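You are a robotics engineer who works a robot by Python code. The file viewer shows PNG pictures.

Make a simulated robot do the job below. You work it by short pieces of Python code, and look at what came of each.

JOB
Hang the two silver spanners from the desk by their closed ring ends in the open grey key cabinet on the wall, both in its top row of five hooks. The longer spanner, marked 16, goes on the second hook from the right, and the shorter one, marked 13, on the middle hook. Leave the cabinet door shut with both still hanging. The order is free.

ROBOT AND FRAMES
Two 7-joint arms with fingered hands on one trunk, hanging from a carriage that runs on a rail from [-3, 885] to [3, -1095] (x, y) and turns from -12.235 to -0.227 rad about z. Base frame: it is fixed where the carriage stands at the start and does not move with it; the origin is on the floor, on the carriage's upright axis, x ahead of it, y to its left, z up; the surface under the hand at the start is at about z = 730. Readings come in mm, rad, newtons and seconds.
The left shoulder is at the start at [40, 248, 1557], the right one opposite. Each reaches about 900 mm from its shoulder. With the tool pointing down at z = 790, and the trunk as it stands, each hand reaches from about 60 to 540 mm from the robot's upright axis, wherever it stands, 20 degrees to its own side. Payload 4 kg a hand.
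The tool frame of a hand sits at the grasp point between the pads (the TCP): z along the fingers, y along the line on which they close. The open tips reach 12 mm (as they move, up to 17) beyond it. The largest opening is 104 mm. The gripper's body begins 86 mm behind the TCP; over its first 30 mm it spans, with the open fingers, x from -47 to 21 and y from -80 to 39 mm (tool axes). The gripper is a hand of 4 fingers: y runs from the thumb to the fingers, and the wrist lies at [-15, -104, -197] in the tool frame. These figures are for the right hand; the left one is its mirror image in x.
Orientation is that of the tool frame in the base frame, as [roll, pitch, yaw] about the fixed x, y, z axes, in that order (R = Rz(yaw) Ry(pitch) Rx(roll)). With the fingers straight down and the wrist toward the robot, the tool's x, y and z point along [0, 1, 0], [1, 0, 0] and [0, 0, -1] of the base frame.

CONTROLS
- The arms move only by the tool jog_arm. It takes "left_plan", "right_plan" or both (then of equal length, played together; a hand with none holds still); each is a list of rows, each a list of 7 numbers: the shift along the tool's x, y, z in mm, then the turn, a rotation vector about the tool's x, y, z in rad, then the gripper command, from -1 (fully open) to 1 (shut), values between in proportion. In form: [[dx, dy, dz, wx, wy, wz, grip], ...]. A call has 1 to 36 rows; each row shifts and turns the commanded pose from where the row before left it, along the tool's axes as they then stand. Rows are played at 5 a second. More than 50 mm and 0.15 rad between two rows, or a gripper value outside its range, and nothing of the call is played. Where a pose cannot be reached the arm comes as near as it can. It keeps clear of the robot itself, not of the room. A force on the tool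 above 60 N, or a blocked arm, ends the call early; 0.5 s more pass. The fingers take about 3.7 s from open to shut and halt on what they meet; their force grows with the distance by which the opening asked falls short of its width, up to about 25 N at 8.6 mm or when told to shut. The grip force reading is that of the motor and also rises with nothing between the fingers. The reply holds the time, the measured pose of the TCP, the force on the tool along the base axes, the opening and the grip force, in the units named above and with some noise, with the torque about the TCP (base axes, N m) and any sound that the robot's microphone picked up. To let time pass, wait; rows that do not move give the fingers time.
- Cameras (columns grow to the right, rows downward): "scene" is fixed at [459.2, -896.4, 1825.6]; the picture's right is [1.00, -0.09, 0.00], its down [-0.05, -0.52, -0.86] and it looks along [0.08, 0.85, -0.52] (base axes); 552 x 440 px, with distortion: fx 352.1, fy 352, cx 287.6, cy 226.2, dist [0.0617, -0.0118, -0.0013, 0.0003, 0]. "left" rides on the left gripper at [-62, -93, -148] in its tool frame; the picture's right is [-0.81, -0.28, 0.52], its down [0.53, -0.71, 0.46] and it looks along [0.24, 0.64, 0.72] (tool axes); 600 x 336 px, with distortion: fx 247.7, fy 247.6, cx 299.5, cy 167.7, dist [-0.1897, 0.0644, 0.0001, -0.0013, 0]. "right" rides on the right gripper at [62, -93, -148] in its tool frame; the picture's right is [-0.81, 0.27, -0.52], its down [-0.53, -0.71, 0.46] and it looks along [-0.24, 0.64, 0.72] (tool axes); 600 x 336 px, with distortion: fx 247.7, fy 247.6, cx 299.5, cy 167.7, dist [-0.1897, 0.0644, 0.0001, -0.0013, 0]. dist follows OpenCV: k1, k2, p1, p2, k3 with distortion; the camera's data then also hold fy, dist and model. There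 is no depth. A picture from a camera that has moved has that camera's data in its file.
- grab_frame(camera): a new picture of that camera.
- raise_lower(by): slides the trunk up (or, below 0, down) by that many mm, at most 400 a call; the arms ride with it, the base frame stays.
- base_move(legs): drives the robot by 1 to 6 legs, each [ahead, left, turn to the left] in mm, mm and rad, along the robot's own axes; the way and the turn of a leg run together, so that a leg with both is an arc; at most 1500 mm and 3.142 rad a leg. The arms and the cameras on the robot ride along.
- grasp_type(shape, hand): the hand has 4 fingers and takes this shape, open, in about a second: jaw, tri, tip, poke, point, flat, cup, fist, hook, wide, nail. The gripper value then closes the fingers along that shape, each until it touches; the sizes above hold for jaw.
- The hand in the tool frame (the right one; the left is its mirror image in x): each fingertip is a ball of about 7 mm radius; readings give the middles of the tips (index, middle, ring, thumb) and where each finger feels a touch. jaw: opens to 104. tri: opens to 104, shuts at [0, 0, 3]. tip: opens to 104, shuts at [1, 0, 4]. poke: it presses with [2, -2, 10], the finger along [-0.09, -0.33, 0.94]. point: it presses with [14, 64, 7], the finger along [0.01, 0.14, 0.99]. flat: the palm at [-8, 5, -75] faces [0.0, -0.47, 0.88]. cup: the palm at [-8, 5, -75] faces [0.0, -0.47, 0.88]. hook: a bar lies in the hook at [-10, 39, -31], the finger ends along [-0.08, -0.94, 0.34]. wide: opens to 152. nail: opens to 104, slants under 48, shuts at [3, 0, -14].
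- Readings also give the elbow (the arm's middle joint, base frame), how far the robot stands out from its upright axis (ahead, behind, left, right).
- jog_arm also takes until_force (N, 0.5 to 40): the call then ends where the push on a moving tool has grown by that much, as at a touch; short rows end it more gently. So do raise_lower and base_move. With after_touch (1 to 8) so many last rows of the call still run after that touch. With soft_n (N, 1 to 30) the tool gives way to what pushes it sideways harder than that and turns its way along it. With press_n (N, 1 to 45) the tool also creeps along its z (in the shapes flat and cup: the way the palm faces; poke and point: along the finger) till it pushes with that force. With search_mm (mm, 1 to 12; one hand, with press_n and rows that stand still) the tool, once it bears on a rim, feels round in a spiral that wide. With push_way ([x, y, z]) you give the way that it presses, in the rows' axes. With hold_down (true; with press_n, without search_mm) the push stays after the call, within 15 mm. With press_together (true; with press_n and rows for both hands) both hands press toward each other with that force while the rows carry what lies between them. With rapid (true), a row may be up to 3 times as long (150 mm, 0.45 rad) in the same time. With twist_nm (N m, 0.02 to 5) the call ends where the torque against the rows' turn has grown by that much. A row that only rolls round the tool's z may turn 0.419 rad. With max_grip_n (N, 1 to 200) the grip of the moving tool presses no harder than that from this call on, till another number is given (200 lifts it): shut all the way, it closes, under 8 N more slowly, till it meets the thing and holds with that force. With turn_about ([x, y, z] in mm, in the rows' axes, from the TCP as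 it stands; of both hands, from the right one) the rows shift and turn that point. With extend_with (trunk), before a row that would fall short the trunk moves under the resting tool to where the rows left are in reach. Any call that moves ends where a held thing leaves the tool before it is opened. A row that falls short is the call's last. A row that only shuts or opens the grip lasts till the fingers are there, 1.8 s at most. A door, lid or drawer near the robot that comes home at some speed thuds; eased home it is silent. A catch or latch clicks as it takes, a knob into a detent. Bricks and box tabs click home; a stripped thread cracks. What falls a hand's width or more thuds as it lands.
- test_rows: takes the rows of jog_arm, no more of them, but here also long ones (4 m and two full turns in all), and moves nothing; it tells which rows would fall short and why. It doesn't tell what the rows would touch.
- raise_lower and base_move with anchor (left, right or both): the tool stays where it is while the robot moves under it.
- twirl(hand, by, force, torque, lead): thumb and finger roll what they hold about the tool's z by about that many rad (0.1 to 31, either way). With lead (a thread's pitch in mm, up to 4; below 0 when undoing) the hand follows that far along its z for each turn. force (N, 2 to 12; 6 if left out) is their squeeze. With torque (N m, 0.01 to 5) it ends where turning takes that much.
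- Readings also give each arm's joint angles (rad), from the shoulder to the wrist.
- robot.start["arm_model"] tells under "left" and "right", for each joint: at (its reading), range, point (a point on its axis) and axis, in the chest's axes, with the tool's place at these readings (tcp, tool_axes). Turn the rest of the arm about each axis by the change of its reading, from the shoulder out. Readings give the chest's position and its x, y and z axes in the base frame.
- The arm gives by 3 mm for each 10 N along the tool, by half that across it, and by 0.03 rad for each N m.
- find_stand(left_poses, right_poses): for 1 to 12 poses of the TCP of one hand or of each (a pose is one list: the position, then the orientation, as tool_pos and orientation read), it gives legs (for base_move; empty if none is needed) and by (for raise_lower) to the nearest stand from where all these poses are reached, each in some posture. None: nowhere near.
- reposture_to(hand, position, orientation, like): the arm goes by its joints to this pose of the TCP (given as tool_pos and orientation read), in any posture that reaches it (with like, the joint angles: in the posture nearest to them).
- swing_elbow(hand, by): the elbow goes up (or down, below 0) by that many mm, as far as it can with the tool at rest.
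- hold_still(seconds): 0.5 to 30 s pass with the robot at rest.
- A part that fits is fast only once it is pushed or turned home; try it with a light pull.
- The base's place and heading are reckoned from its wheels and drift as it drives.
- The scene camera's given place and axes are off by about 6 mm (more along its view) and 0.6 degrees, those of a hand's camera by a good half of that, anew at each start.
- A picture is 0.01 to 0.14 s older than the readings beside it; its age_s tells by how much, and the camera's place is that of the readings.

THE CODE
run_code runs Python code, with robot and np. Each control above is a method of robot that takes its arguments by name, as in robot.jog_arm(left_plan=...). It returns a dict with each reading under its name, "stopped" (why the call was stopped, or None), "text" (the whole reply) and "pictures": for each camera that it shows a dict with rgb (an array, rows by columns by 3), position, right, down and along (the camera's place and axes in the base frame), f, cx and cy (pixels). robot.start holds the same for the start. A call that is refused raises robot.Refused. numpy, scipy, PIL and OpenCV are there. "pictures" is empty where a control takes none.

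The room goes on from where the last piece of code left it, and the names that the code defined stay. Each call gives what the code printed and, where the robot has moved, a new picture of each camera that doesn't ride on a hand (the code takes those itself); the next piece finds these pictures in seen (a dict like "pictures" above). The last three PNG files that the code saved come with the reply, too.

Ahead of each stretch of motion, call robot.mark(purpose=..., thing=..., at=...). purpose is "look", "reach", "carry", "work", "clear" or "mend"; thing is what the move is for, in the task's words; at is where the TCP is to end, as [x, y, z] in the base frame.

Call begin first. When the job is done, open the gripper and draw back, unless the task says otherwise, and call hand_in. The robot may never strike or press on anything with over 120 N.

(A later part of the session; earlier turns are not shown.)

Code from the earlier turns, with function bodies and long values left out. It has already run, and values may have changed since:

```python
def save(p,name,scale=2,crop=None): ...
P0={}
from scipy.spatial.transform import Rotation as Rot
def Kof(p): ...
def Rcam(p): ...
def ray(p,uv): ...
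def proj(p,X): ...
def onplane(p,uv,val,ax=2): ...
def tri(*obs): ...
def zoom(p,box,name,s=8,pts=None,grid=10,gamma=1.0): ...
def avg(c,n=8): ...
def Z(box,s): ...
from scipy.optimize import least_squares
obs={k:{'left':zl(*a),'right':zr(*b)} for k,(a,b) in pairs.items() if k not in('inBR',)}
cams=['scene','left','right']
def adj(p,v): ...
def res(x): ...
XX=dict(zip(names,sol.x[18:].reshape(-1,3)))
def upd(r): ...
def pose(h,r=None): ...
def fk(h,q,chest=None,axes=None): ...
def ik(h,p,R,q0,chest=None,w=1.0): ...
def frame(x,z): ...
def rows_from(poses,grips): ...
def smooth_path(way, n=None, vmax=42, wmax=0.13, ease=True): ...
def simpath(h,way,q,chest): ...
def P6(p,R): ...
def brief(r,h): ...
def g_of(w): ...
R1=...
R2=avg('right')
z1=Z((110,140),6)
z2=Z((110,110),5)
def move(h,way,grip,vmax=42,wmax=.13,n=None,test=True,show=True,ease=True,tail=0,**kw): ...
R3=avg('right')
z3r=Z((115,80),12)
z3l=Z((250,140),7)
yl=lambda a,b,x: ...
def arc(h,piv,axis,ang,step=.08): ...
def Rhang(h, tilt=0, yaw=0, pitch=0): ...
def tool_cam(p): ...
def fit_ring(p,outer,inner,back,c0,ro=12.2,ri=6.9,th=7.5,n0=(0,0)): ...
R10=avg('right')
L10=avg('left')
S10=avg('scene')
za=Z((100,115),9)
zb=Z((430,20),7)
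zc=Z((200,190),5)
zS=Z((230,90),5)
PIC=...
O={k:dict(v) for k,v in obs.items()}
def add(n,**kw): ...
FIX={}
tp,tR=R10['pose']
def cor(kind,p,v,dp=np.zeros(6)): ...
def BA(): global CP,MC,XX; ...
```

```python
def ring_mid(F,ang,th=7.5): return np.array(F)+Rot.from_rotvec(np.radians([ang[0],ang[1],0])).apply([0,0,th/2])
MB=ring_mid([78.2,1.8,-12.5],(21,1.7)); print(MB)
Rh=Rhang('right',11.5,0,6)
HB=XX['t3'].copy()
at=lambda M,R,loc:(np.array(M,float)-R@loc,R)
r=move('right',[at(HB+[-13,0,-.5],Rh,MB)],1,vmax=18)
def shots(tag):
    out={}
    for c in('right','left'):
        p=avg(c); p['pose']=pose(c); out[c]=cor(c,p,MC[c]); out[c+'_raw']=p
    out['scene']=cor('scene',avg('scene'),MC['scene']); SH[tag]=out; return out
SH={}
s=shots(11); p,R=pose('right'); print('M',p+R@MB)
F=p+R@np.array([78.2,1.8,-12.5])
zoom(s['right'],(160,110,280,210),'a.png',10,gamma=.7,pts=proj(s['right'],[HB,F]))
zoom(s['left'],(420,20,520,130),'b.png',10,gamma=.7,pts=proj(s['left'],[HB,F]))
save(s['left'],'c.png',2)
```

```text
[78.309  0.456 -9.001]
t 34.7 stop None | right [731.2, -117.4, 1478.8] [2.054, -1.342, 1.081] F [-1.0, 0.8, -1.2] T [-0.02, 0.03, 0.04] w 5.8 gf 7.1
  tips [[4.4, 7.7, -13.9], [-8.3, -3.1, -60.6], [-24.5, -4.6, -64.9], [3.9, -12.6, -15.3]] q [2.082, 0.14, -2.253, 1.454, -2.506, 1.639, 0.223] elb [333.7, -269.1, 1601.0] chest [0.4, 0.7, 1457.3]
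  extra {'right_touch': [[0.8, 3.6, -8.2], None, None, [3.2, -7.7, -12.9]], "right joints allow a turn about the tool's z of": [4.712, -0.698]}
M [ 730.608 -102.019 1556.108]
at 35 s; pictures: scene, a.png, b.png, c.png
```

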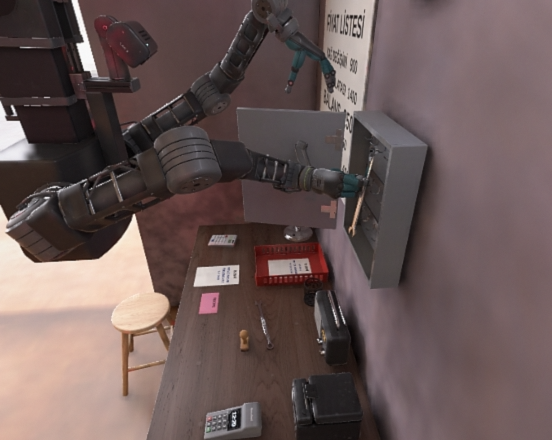

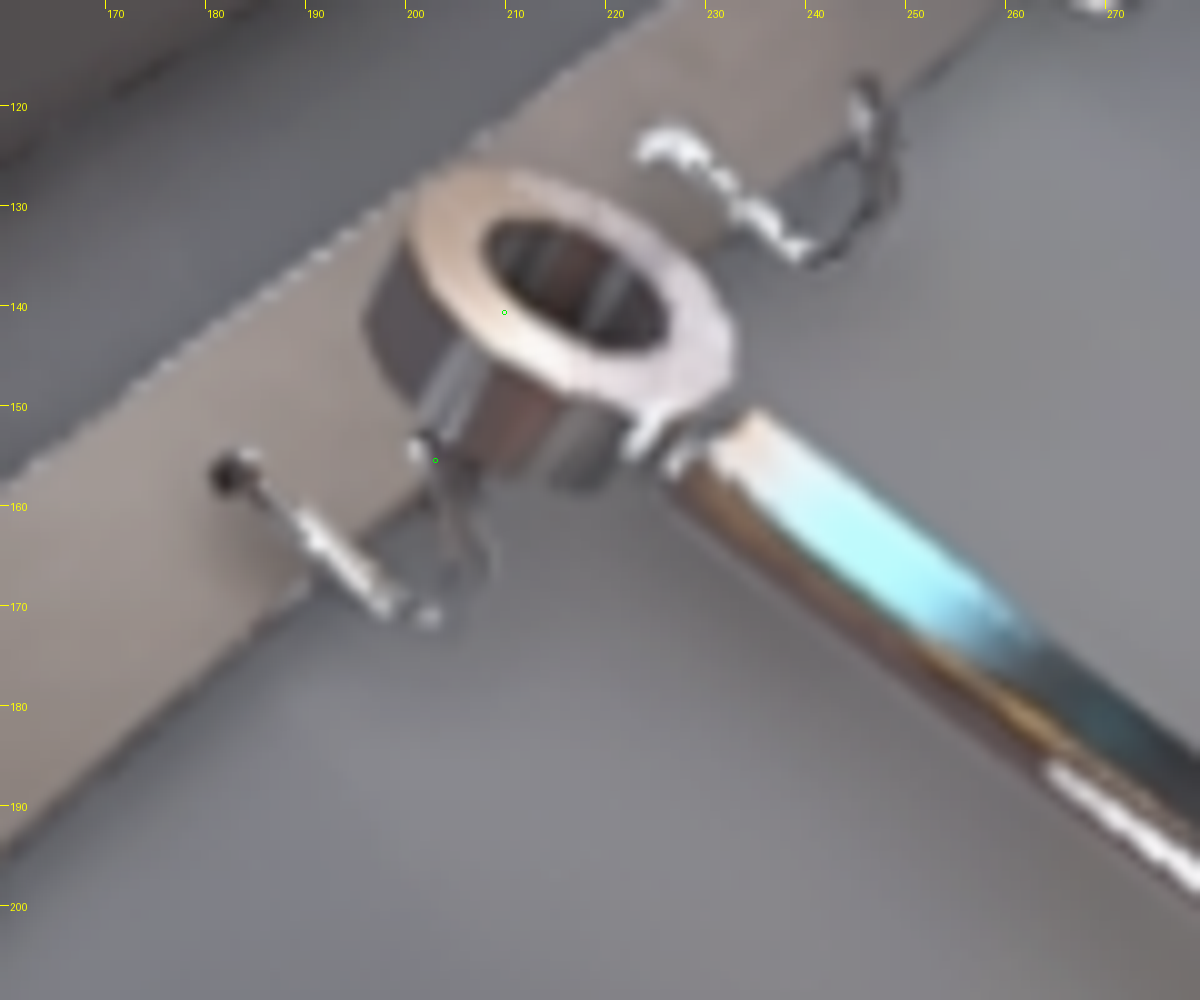

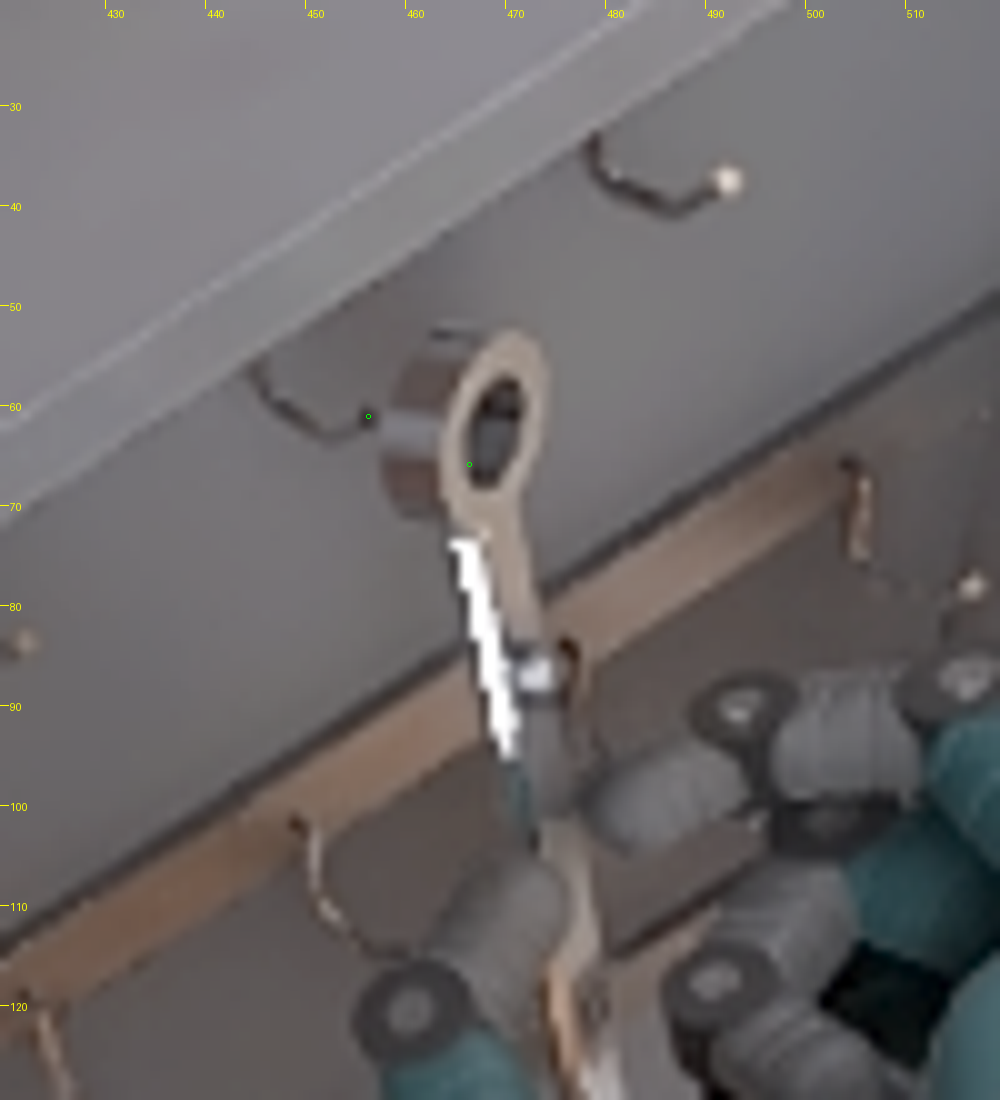

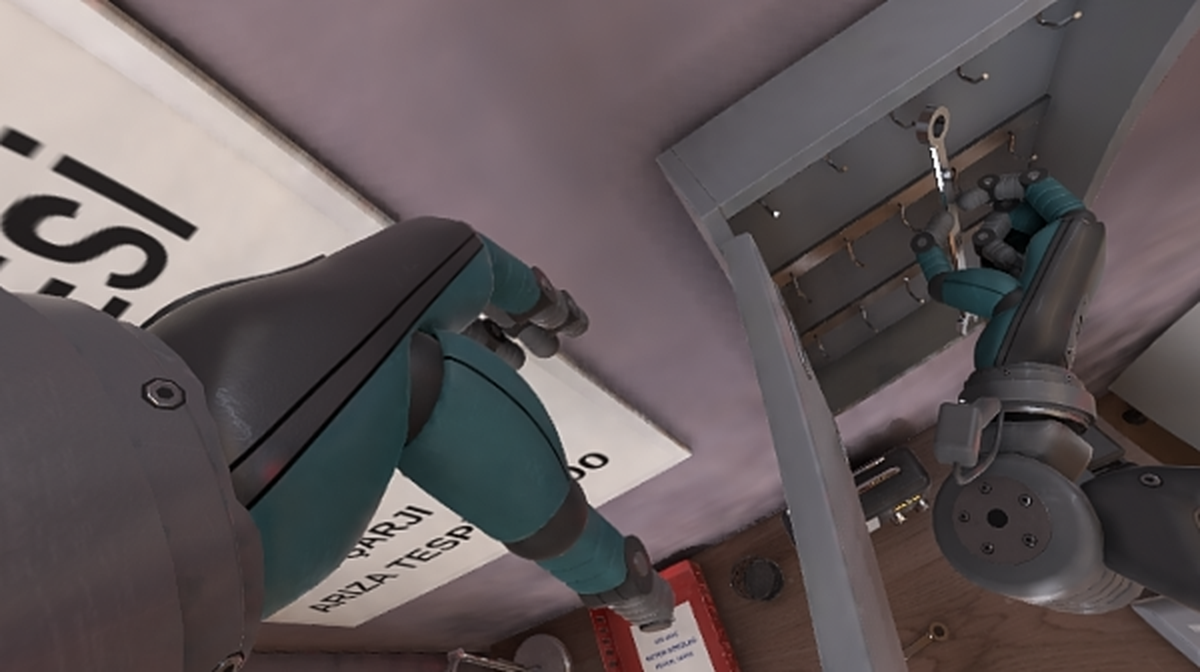

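```python
za=Z((160,110),10);zb=Z((420,20),10)
Fm,e=tri((s['right'],za(575,286)),(s['left'],zb(496,433))); Hm,e2=tri((s['right'],za(430,448)),(s['left'],zb(368,418)))
print(Fm,e,Hm,e2,'tool',R.T@(Fm-p))
print(fit_ring(s['right'],[za(*u) for u in[(408,215),(435,175),(490,166),(570,185),(660,235),(725,315),(733,370),(690,405),(570,390),(490,345),(430,280)]],[za(*u) for u in[(481,245),(520,218),(600,238),(665,305),(630,352),(535,315)]],[za(*u) for u in[(362,320),(400,395),(500,472),(590,494)]],[80,-2,-13],n0=(.4,0)))
zoom(s['right'],(260,170,460,330),'a.png',6,gamma=.7)
zoom(s['left'],(440,100,520,190),'b.png',10,gamma=.7)
zoom(s['scene'],(320,130,400,260),'c.png',9,gamma=.7)
```

```text
[ 729.729 -110.003 1555.452] [0.542 0.542] [ 743.778 -102.156 1555.282] [0.243 0.243] tool [75.978  8.142 -9.668]
(array([76.035,  9.523, -7.972]), array([83.638, -6.269]), np.float64(0.3807000699532869))
at 35 s; pictures: a.png, b.png, c.png
```

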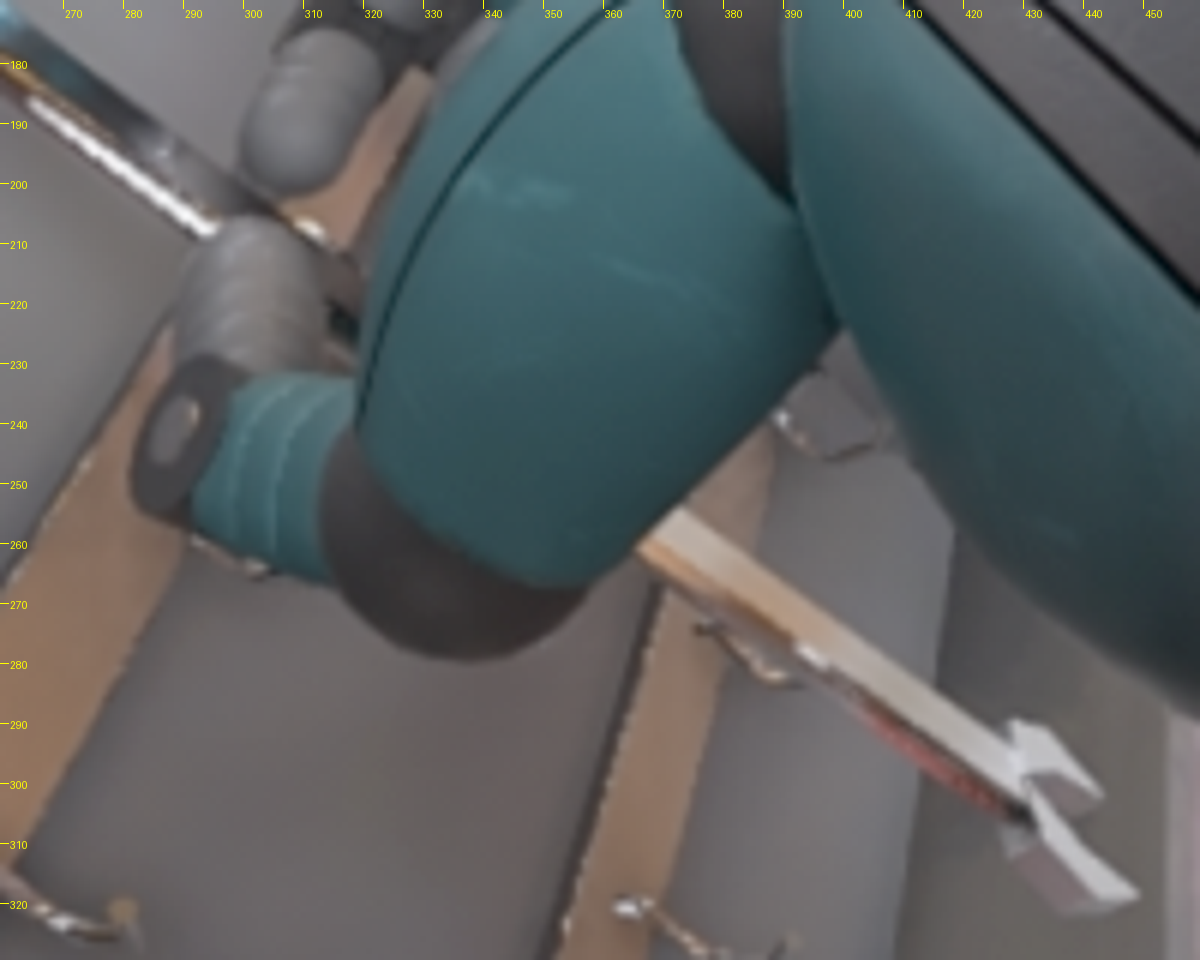

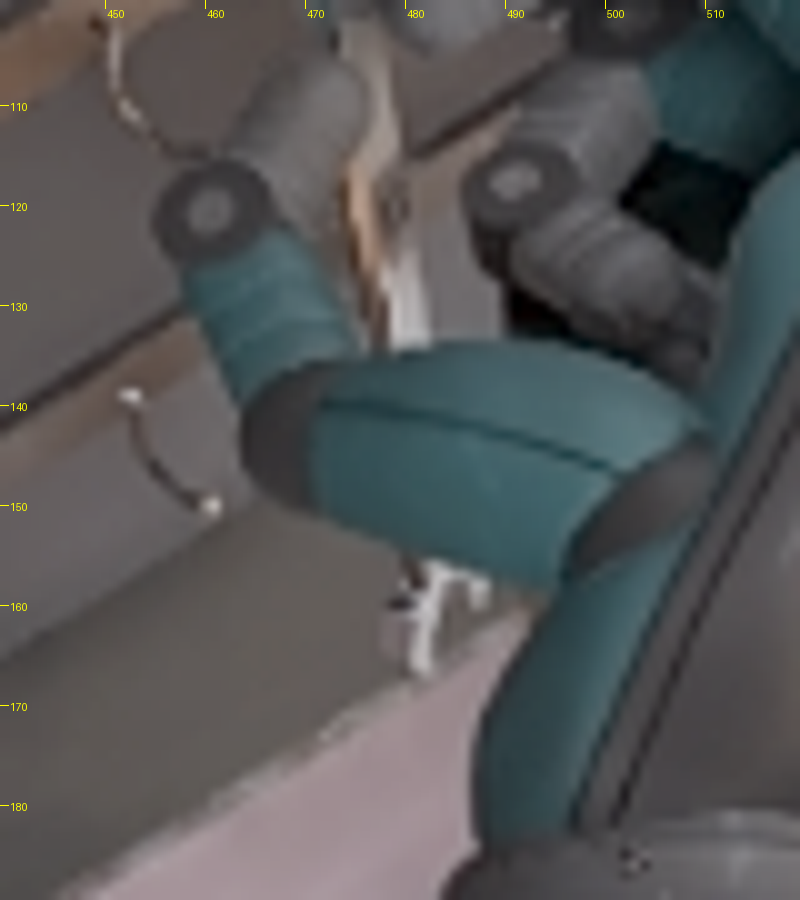

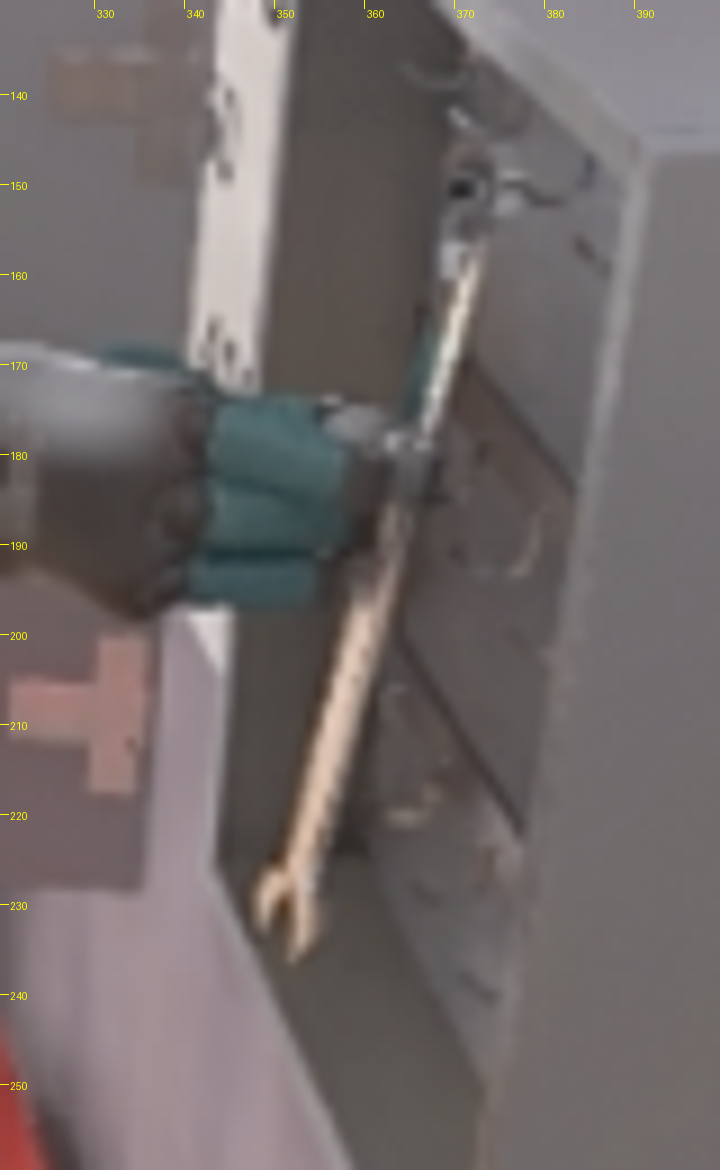

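```python
zr_=Z((260,170),6);zl_=Z((440,100),10);zs_=Z((320,130),9)
J,e=tri((s['right'],zr_(1028,785)),(s['left'],zl_(440,585)),(s['scene'],zs_(287,885))); print(J,e)
t1=tri((s['right'],zr_(1136,893)),(s['left'],zl_(424,675)));t2=tri((s['right'],zr_(1101,795)),(s['left'],zl_(483,605)));print(t1,t2)
print('ring 3v',tri((s['right'],za(575,286)),(s['left'],zb(496,433)),(s['scene'],zs_(460,187))))
d=Fm-J; print('tilt',np.degrees(np.arctan2(d[1],d[2])),'pitch',np.degrees(np.arctan2(d[0],d[2])),np.linalg.norm(d))
print(fit_ring(s['right'],[za(*u) for u in[(408,215),(435,175),(490,166),(570,185),(660,235),(725,315),(733,370),(690,405),(570,390),(490,345),(430,280)]],[za(*u) for u in[(481,245),(520,218),(600,238),(665,305),(630,352),(535,315)]],[za(*u) for u in[(362,320),(400,395),(500,472),(590,494)]],[76,8,-10],n0=(.4,0)))
```

```text
[ 699.833 -118.927 1346.499] [0.912 1.266 0.409]
(array([ 696.992, -115.886, 1320.212]), array([1.492, 1.492])) (array([ 705.545, -135.36 , 1313.862]), array([0.672, 0.672]))
ring 3v (array([ 728.557, -109.482, 1555.101]), array([0.351, 1.37 , 1.359]))
tilt 2.4455877073015015 pitch 8.142329721200797 211.2698826941563
(array([76.006,  9.542, -8.949]), array([22.335,  1.105]), np.float64(0.18952566160061624))
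at 35 s; pictures: none, as the robot has not moved
```

```python
def rel(h,ds,grip,**kw):
    p,R=pose(h); ps=[(p,R)]+[(p+np.array(d,float),R) for d in ds]
    gs=grip if isinstance(grip,list) else [grip]*len(ds)
    r=upd(robot.jog_arm(**{h+'_plan':rows_from(ps,gs)},**kw)); brief(r,h); return r
r=rel('right',[(0.5,2.5,0),(1.5,5,-.3),(3.5,6.3,-.5),(6,6.3,-.7),(8.5,6.3,-1),(11,6.3,-1.8),(13.5,6.3,-2.7),(15.5,6.3,-3.5)],1)
s=shots(12); p,R=pose('right')
F=p+R@np.array([76,8.5,-9.8]); print(F)
zoom(s['right'],(160,100,280,200),'a.png',10,gamma=.7,pts=proj(s['right'],[HB,F]))
zoom(s['left'],(420,20,520,190),'b.png',8,gamma=.7,pts=proj(s['left'],[HB,F]))
zoom(s['scene'],(320,130,400,260),'c.png',9,gamma=.7)
```

```text
t 36.6 stop None | right [749.0, -111.5, 1473.5] [2.054, -1.342, 1.082] F [-0.1, 0.2, -0.4] T [-0.02, 0.0, -0.01] w 5.7 gf 7.3
  tips [[4.6, 7.8, -13.4], [-8.3, -3.1, -60.6], [-24.5, -4.6, -64.9], [3.0, -12.8, -15.3]] q [2.047, 0.105, -2.255, 1.367, -2.512, 1.604, 0.208] elb [340.1, -257.8, 1591.3] chest [0.5, 0.8, 1457.3]
  extra {'right_touch': [[-0.2, 2.8, -7.6], None, None, [1.6, -7.9, -13.9]], "right joints allow a turn about the tool's z of": [4.712, -0.698]}
[ 747.394 -104.448 1550.259]
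at 37 s; pictures: scene, a.png, b.png, c.png
```

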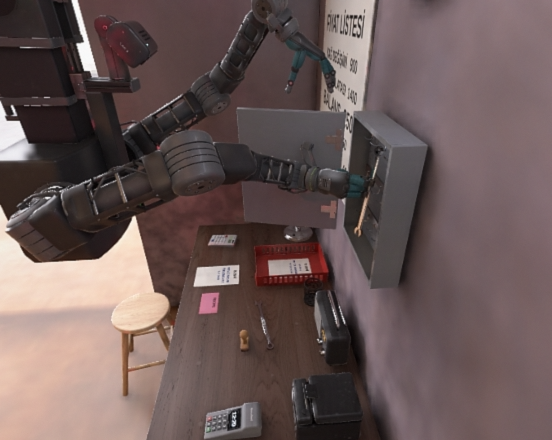

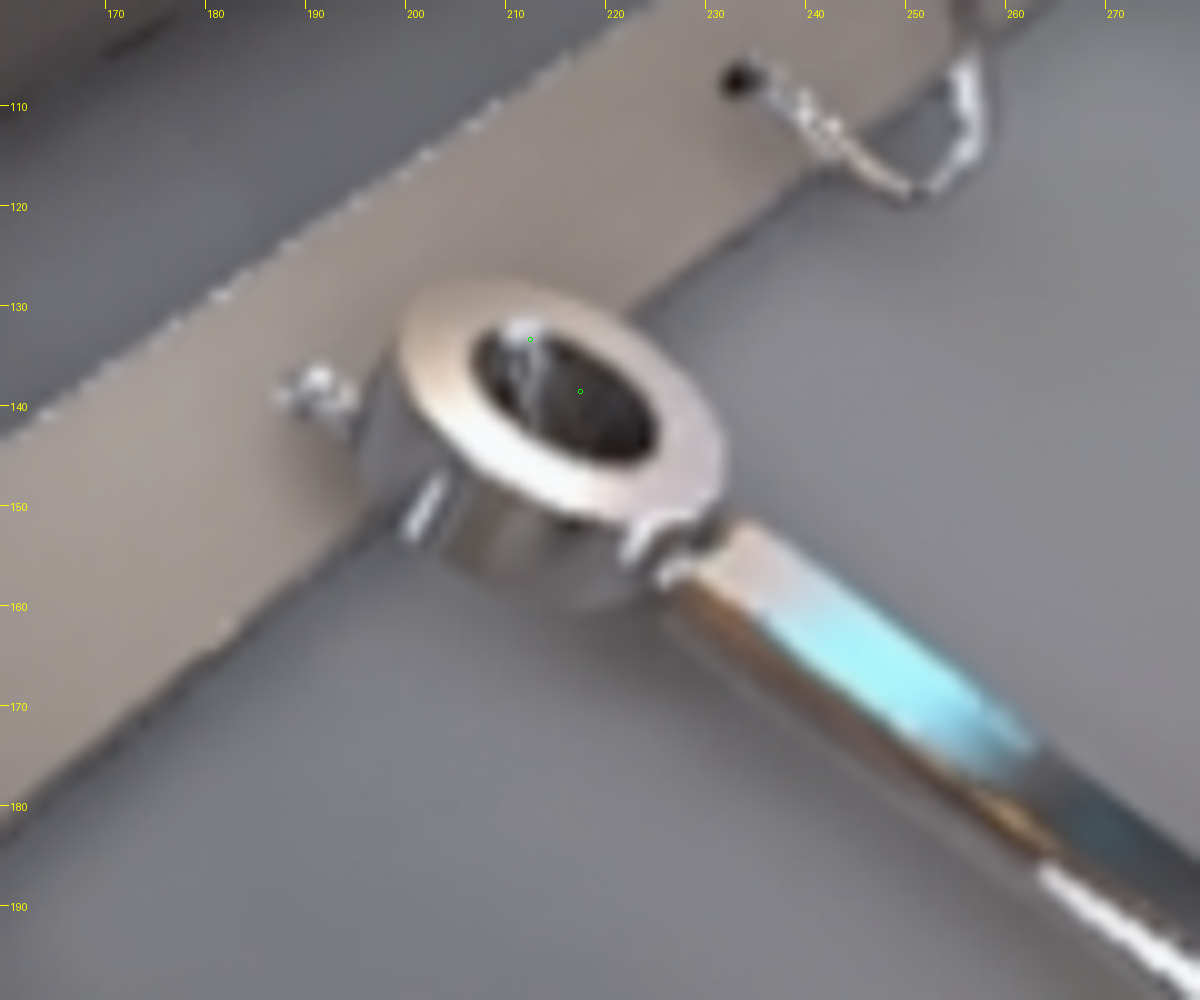

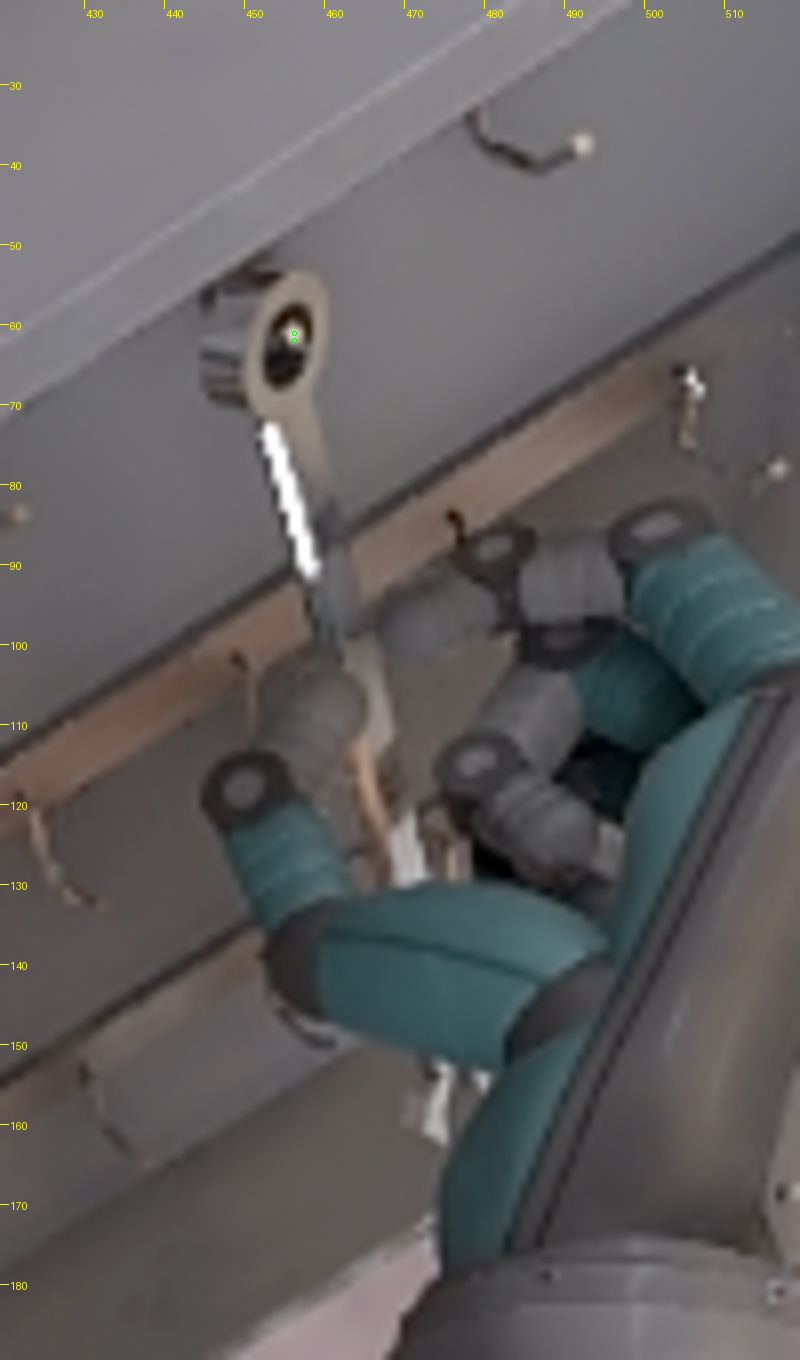

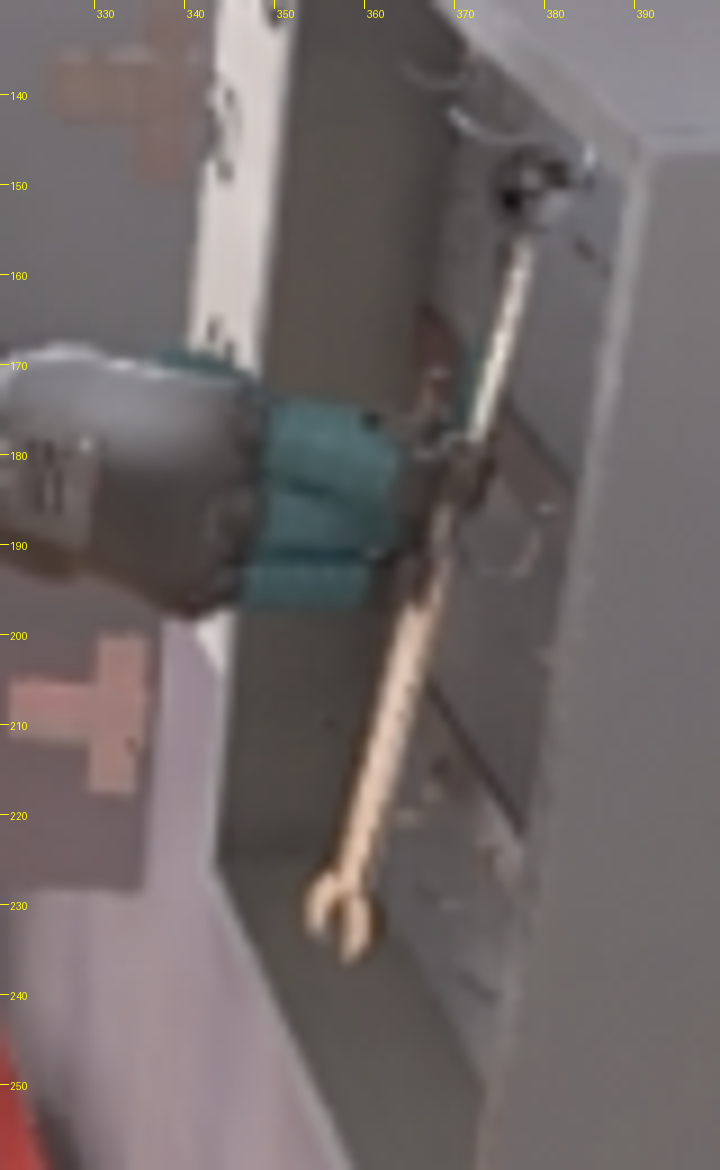

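```python
MB=ring_mid([76,8.2,-9.9],(21,1.)); p,R=pose('right'); M0=p+R@MB; print(M0)
r=move('right',[at(M0+[2.5,-6.5,-1.5],Rhang('right',11.5,0,5),MB),at(M0+[6,-8.5,-5.5],Rhang('right',11.5,0,1),MB)],1,n=8)
s=shots(13); p,R=pose('right'); print(p+R@MB)
zoom(s['right'],(150,80,470,336),'a.png',4,gamma=.7,pts=proj(s['right'],[HB,XX['m3'],XX['b3']]))
zoom(s['left'],(420,20,520,190),'b.png',8,gamma=.7,pts=proj(s['left'],[HB,XX['m3'],XX['b3']]))
zoom(s['scene'],(320,130,400,260),'c.png',9,gamma=.7,pts=proj(s['scene'],[HB,XX['m3'],XX['b3']]))
```

```text
[ 750.774 -102.881 1549.633]
t 38.5 stop None | right [760.4, -119.7, 1467.6] [1.654, -1.367, 1.479] F [-0.4, 1.3, 0.6] T [-0.02, 0.02, -0.01] w 5.7 gf 7.0
  tips [[4.6, 7.8, -13.4], [-8.3, -3.1, -60.6], [-24.5, -4.6, -64.9], [2.4, -13.5, -15.2]] q [2.007, 0.094, -2.295, 1.319, -2.59, 1.593, 0.29] elb [345.8, -255.9, 1578.3] chest [0.5, 0.8, 1457.3]
  extra {'right_touch': [[-1.0, 2.7, -8.3], None, None, [1.4, -7.7, -13.4]], "right joints allow a turn about the tool's z of": [4.887, -0.524]}
[ 755.367 -111.02  1543.58 ]
at 38 s; pictures: scene, a.png, b.png, c.png
```

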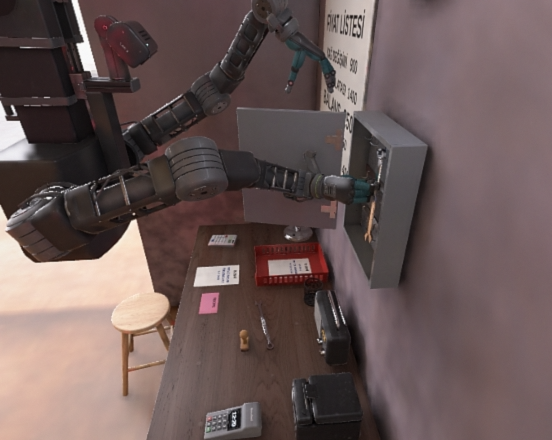

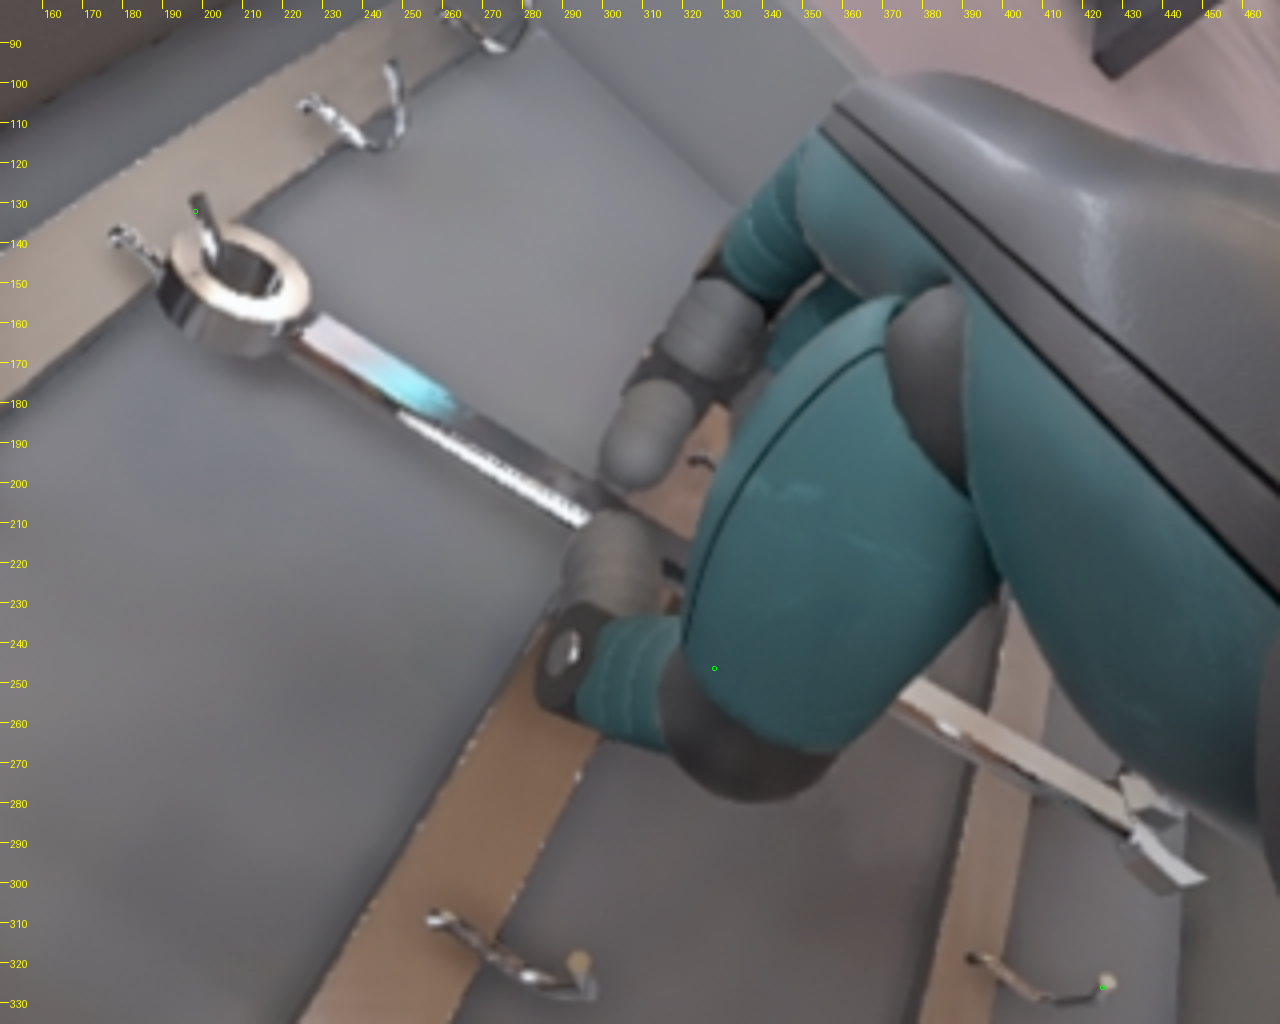

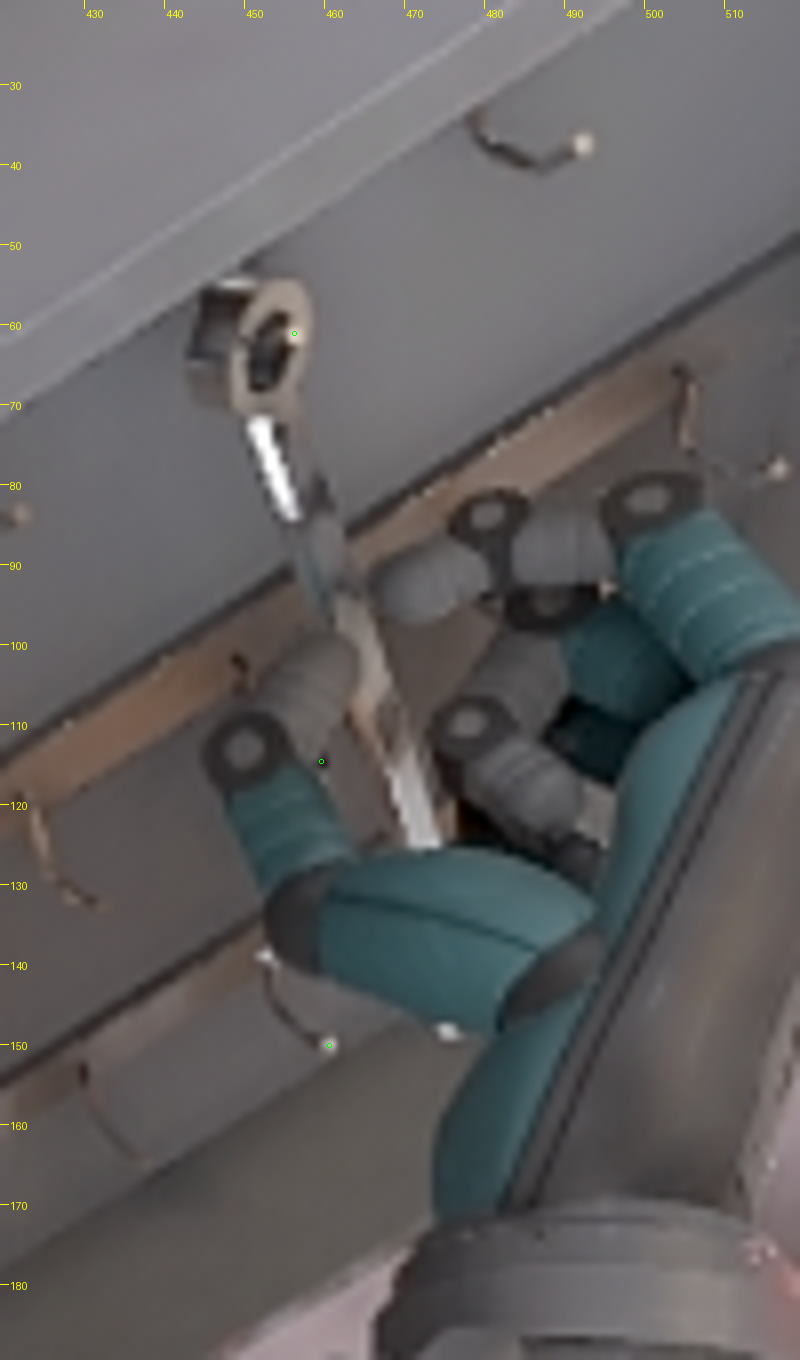

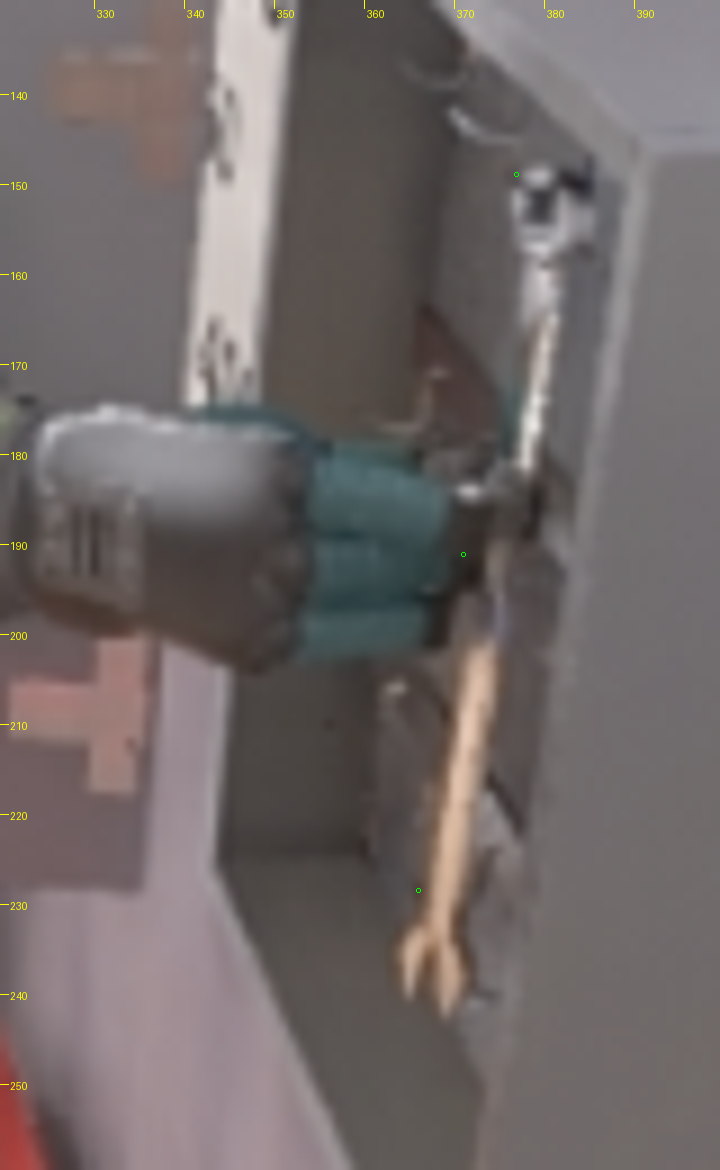

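```python
robot.mark(purpose='clear',thing='shorter spanner, marked 13',at=[533,-128,1674])
gs=[g_of(w) for w in(12,15,18,22,26,30,32,32,32,32,32)]
r=rel('right',[(0,0,-.5),(0,0,-1),(0,0,-1.2),(-.2,0,-1.2),(-.5,0,-1.2),(-1,0,-1.2),(-4,1,-1),(-12,2,0),(-28,2,0),(-48,2,0),(-60,2,0)],gs)
s=shots(14)
save(s['right'],'a.png',2)
zoom(s['left'],(420,20,520,190),'b.png',8,gamma=.7)
zoom(s['scene'],(320,130,400,260),'c.png',9,gamma=.7)
```

```text
t 41.5 stop None | right [700.2, -118.4, 1468.2] [1.661, -1.366, 1.474] F [-0.1, 0.3, 0.3] T [0.02, 0.02, -0.03] w 32.7 gf 0.1
  tips [[2.2, 24.0, -13.1], [-7.0, -4.4, -48.5], [-24.8, -7.2, -55.8], [2.4, -23.9, -14.9]] q [2.089, 0.162, -2.276, 1.59, -2.569, 1.749, 0.353] elb [330.4, -277.3, 1599.2] chest [0.5, 0.7, 1457.3]
  extra {"right joints allow a turn about the tool's z of": [4.712, -0.698]}
at 42 s; pictures: scene, a.png, b.png, c.png
```

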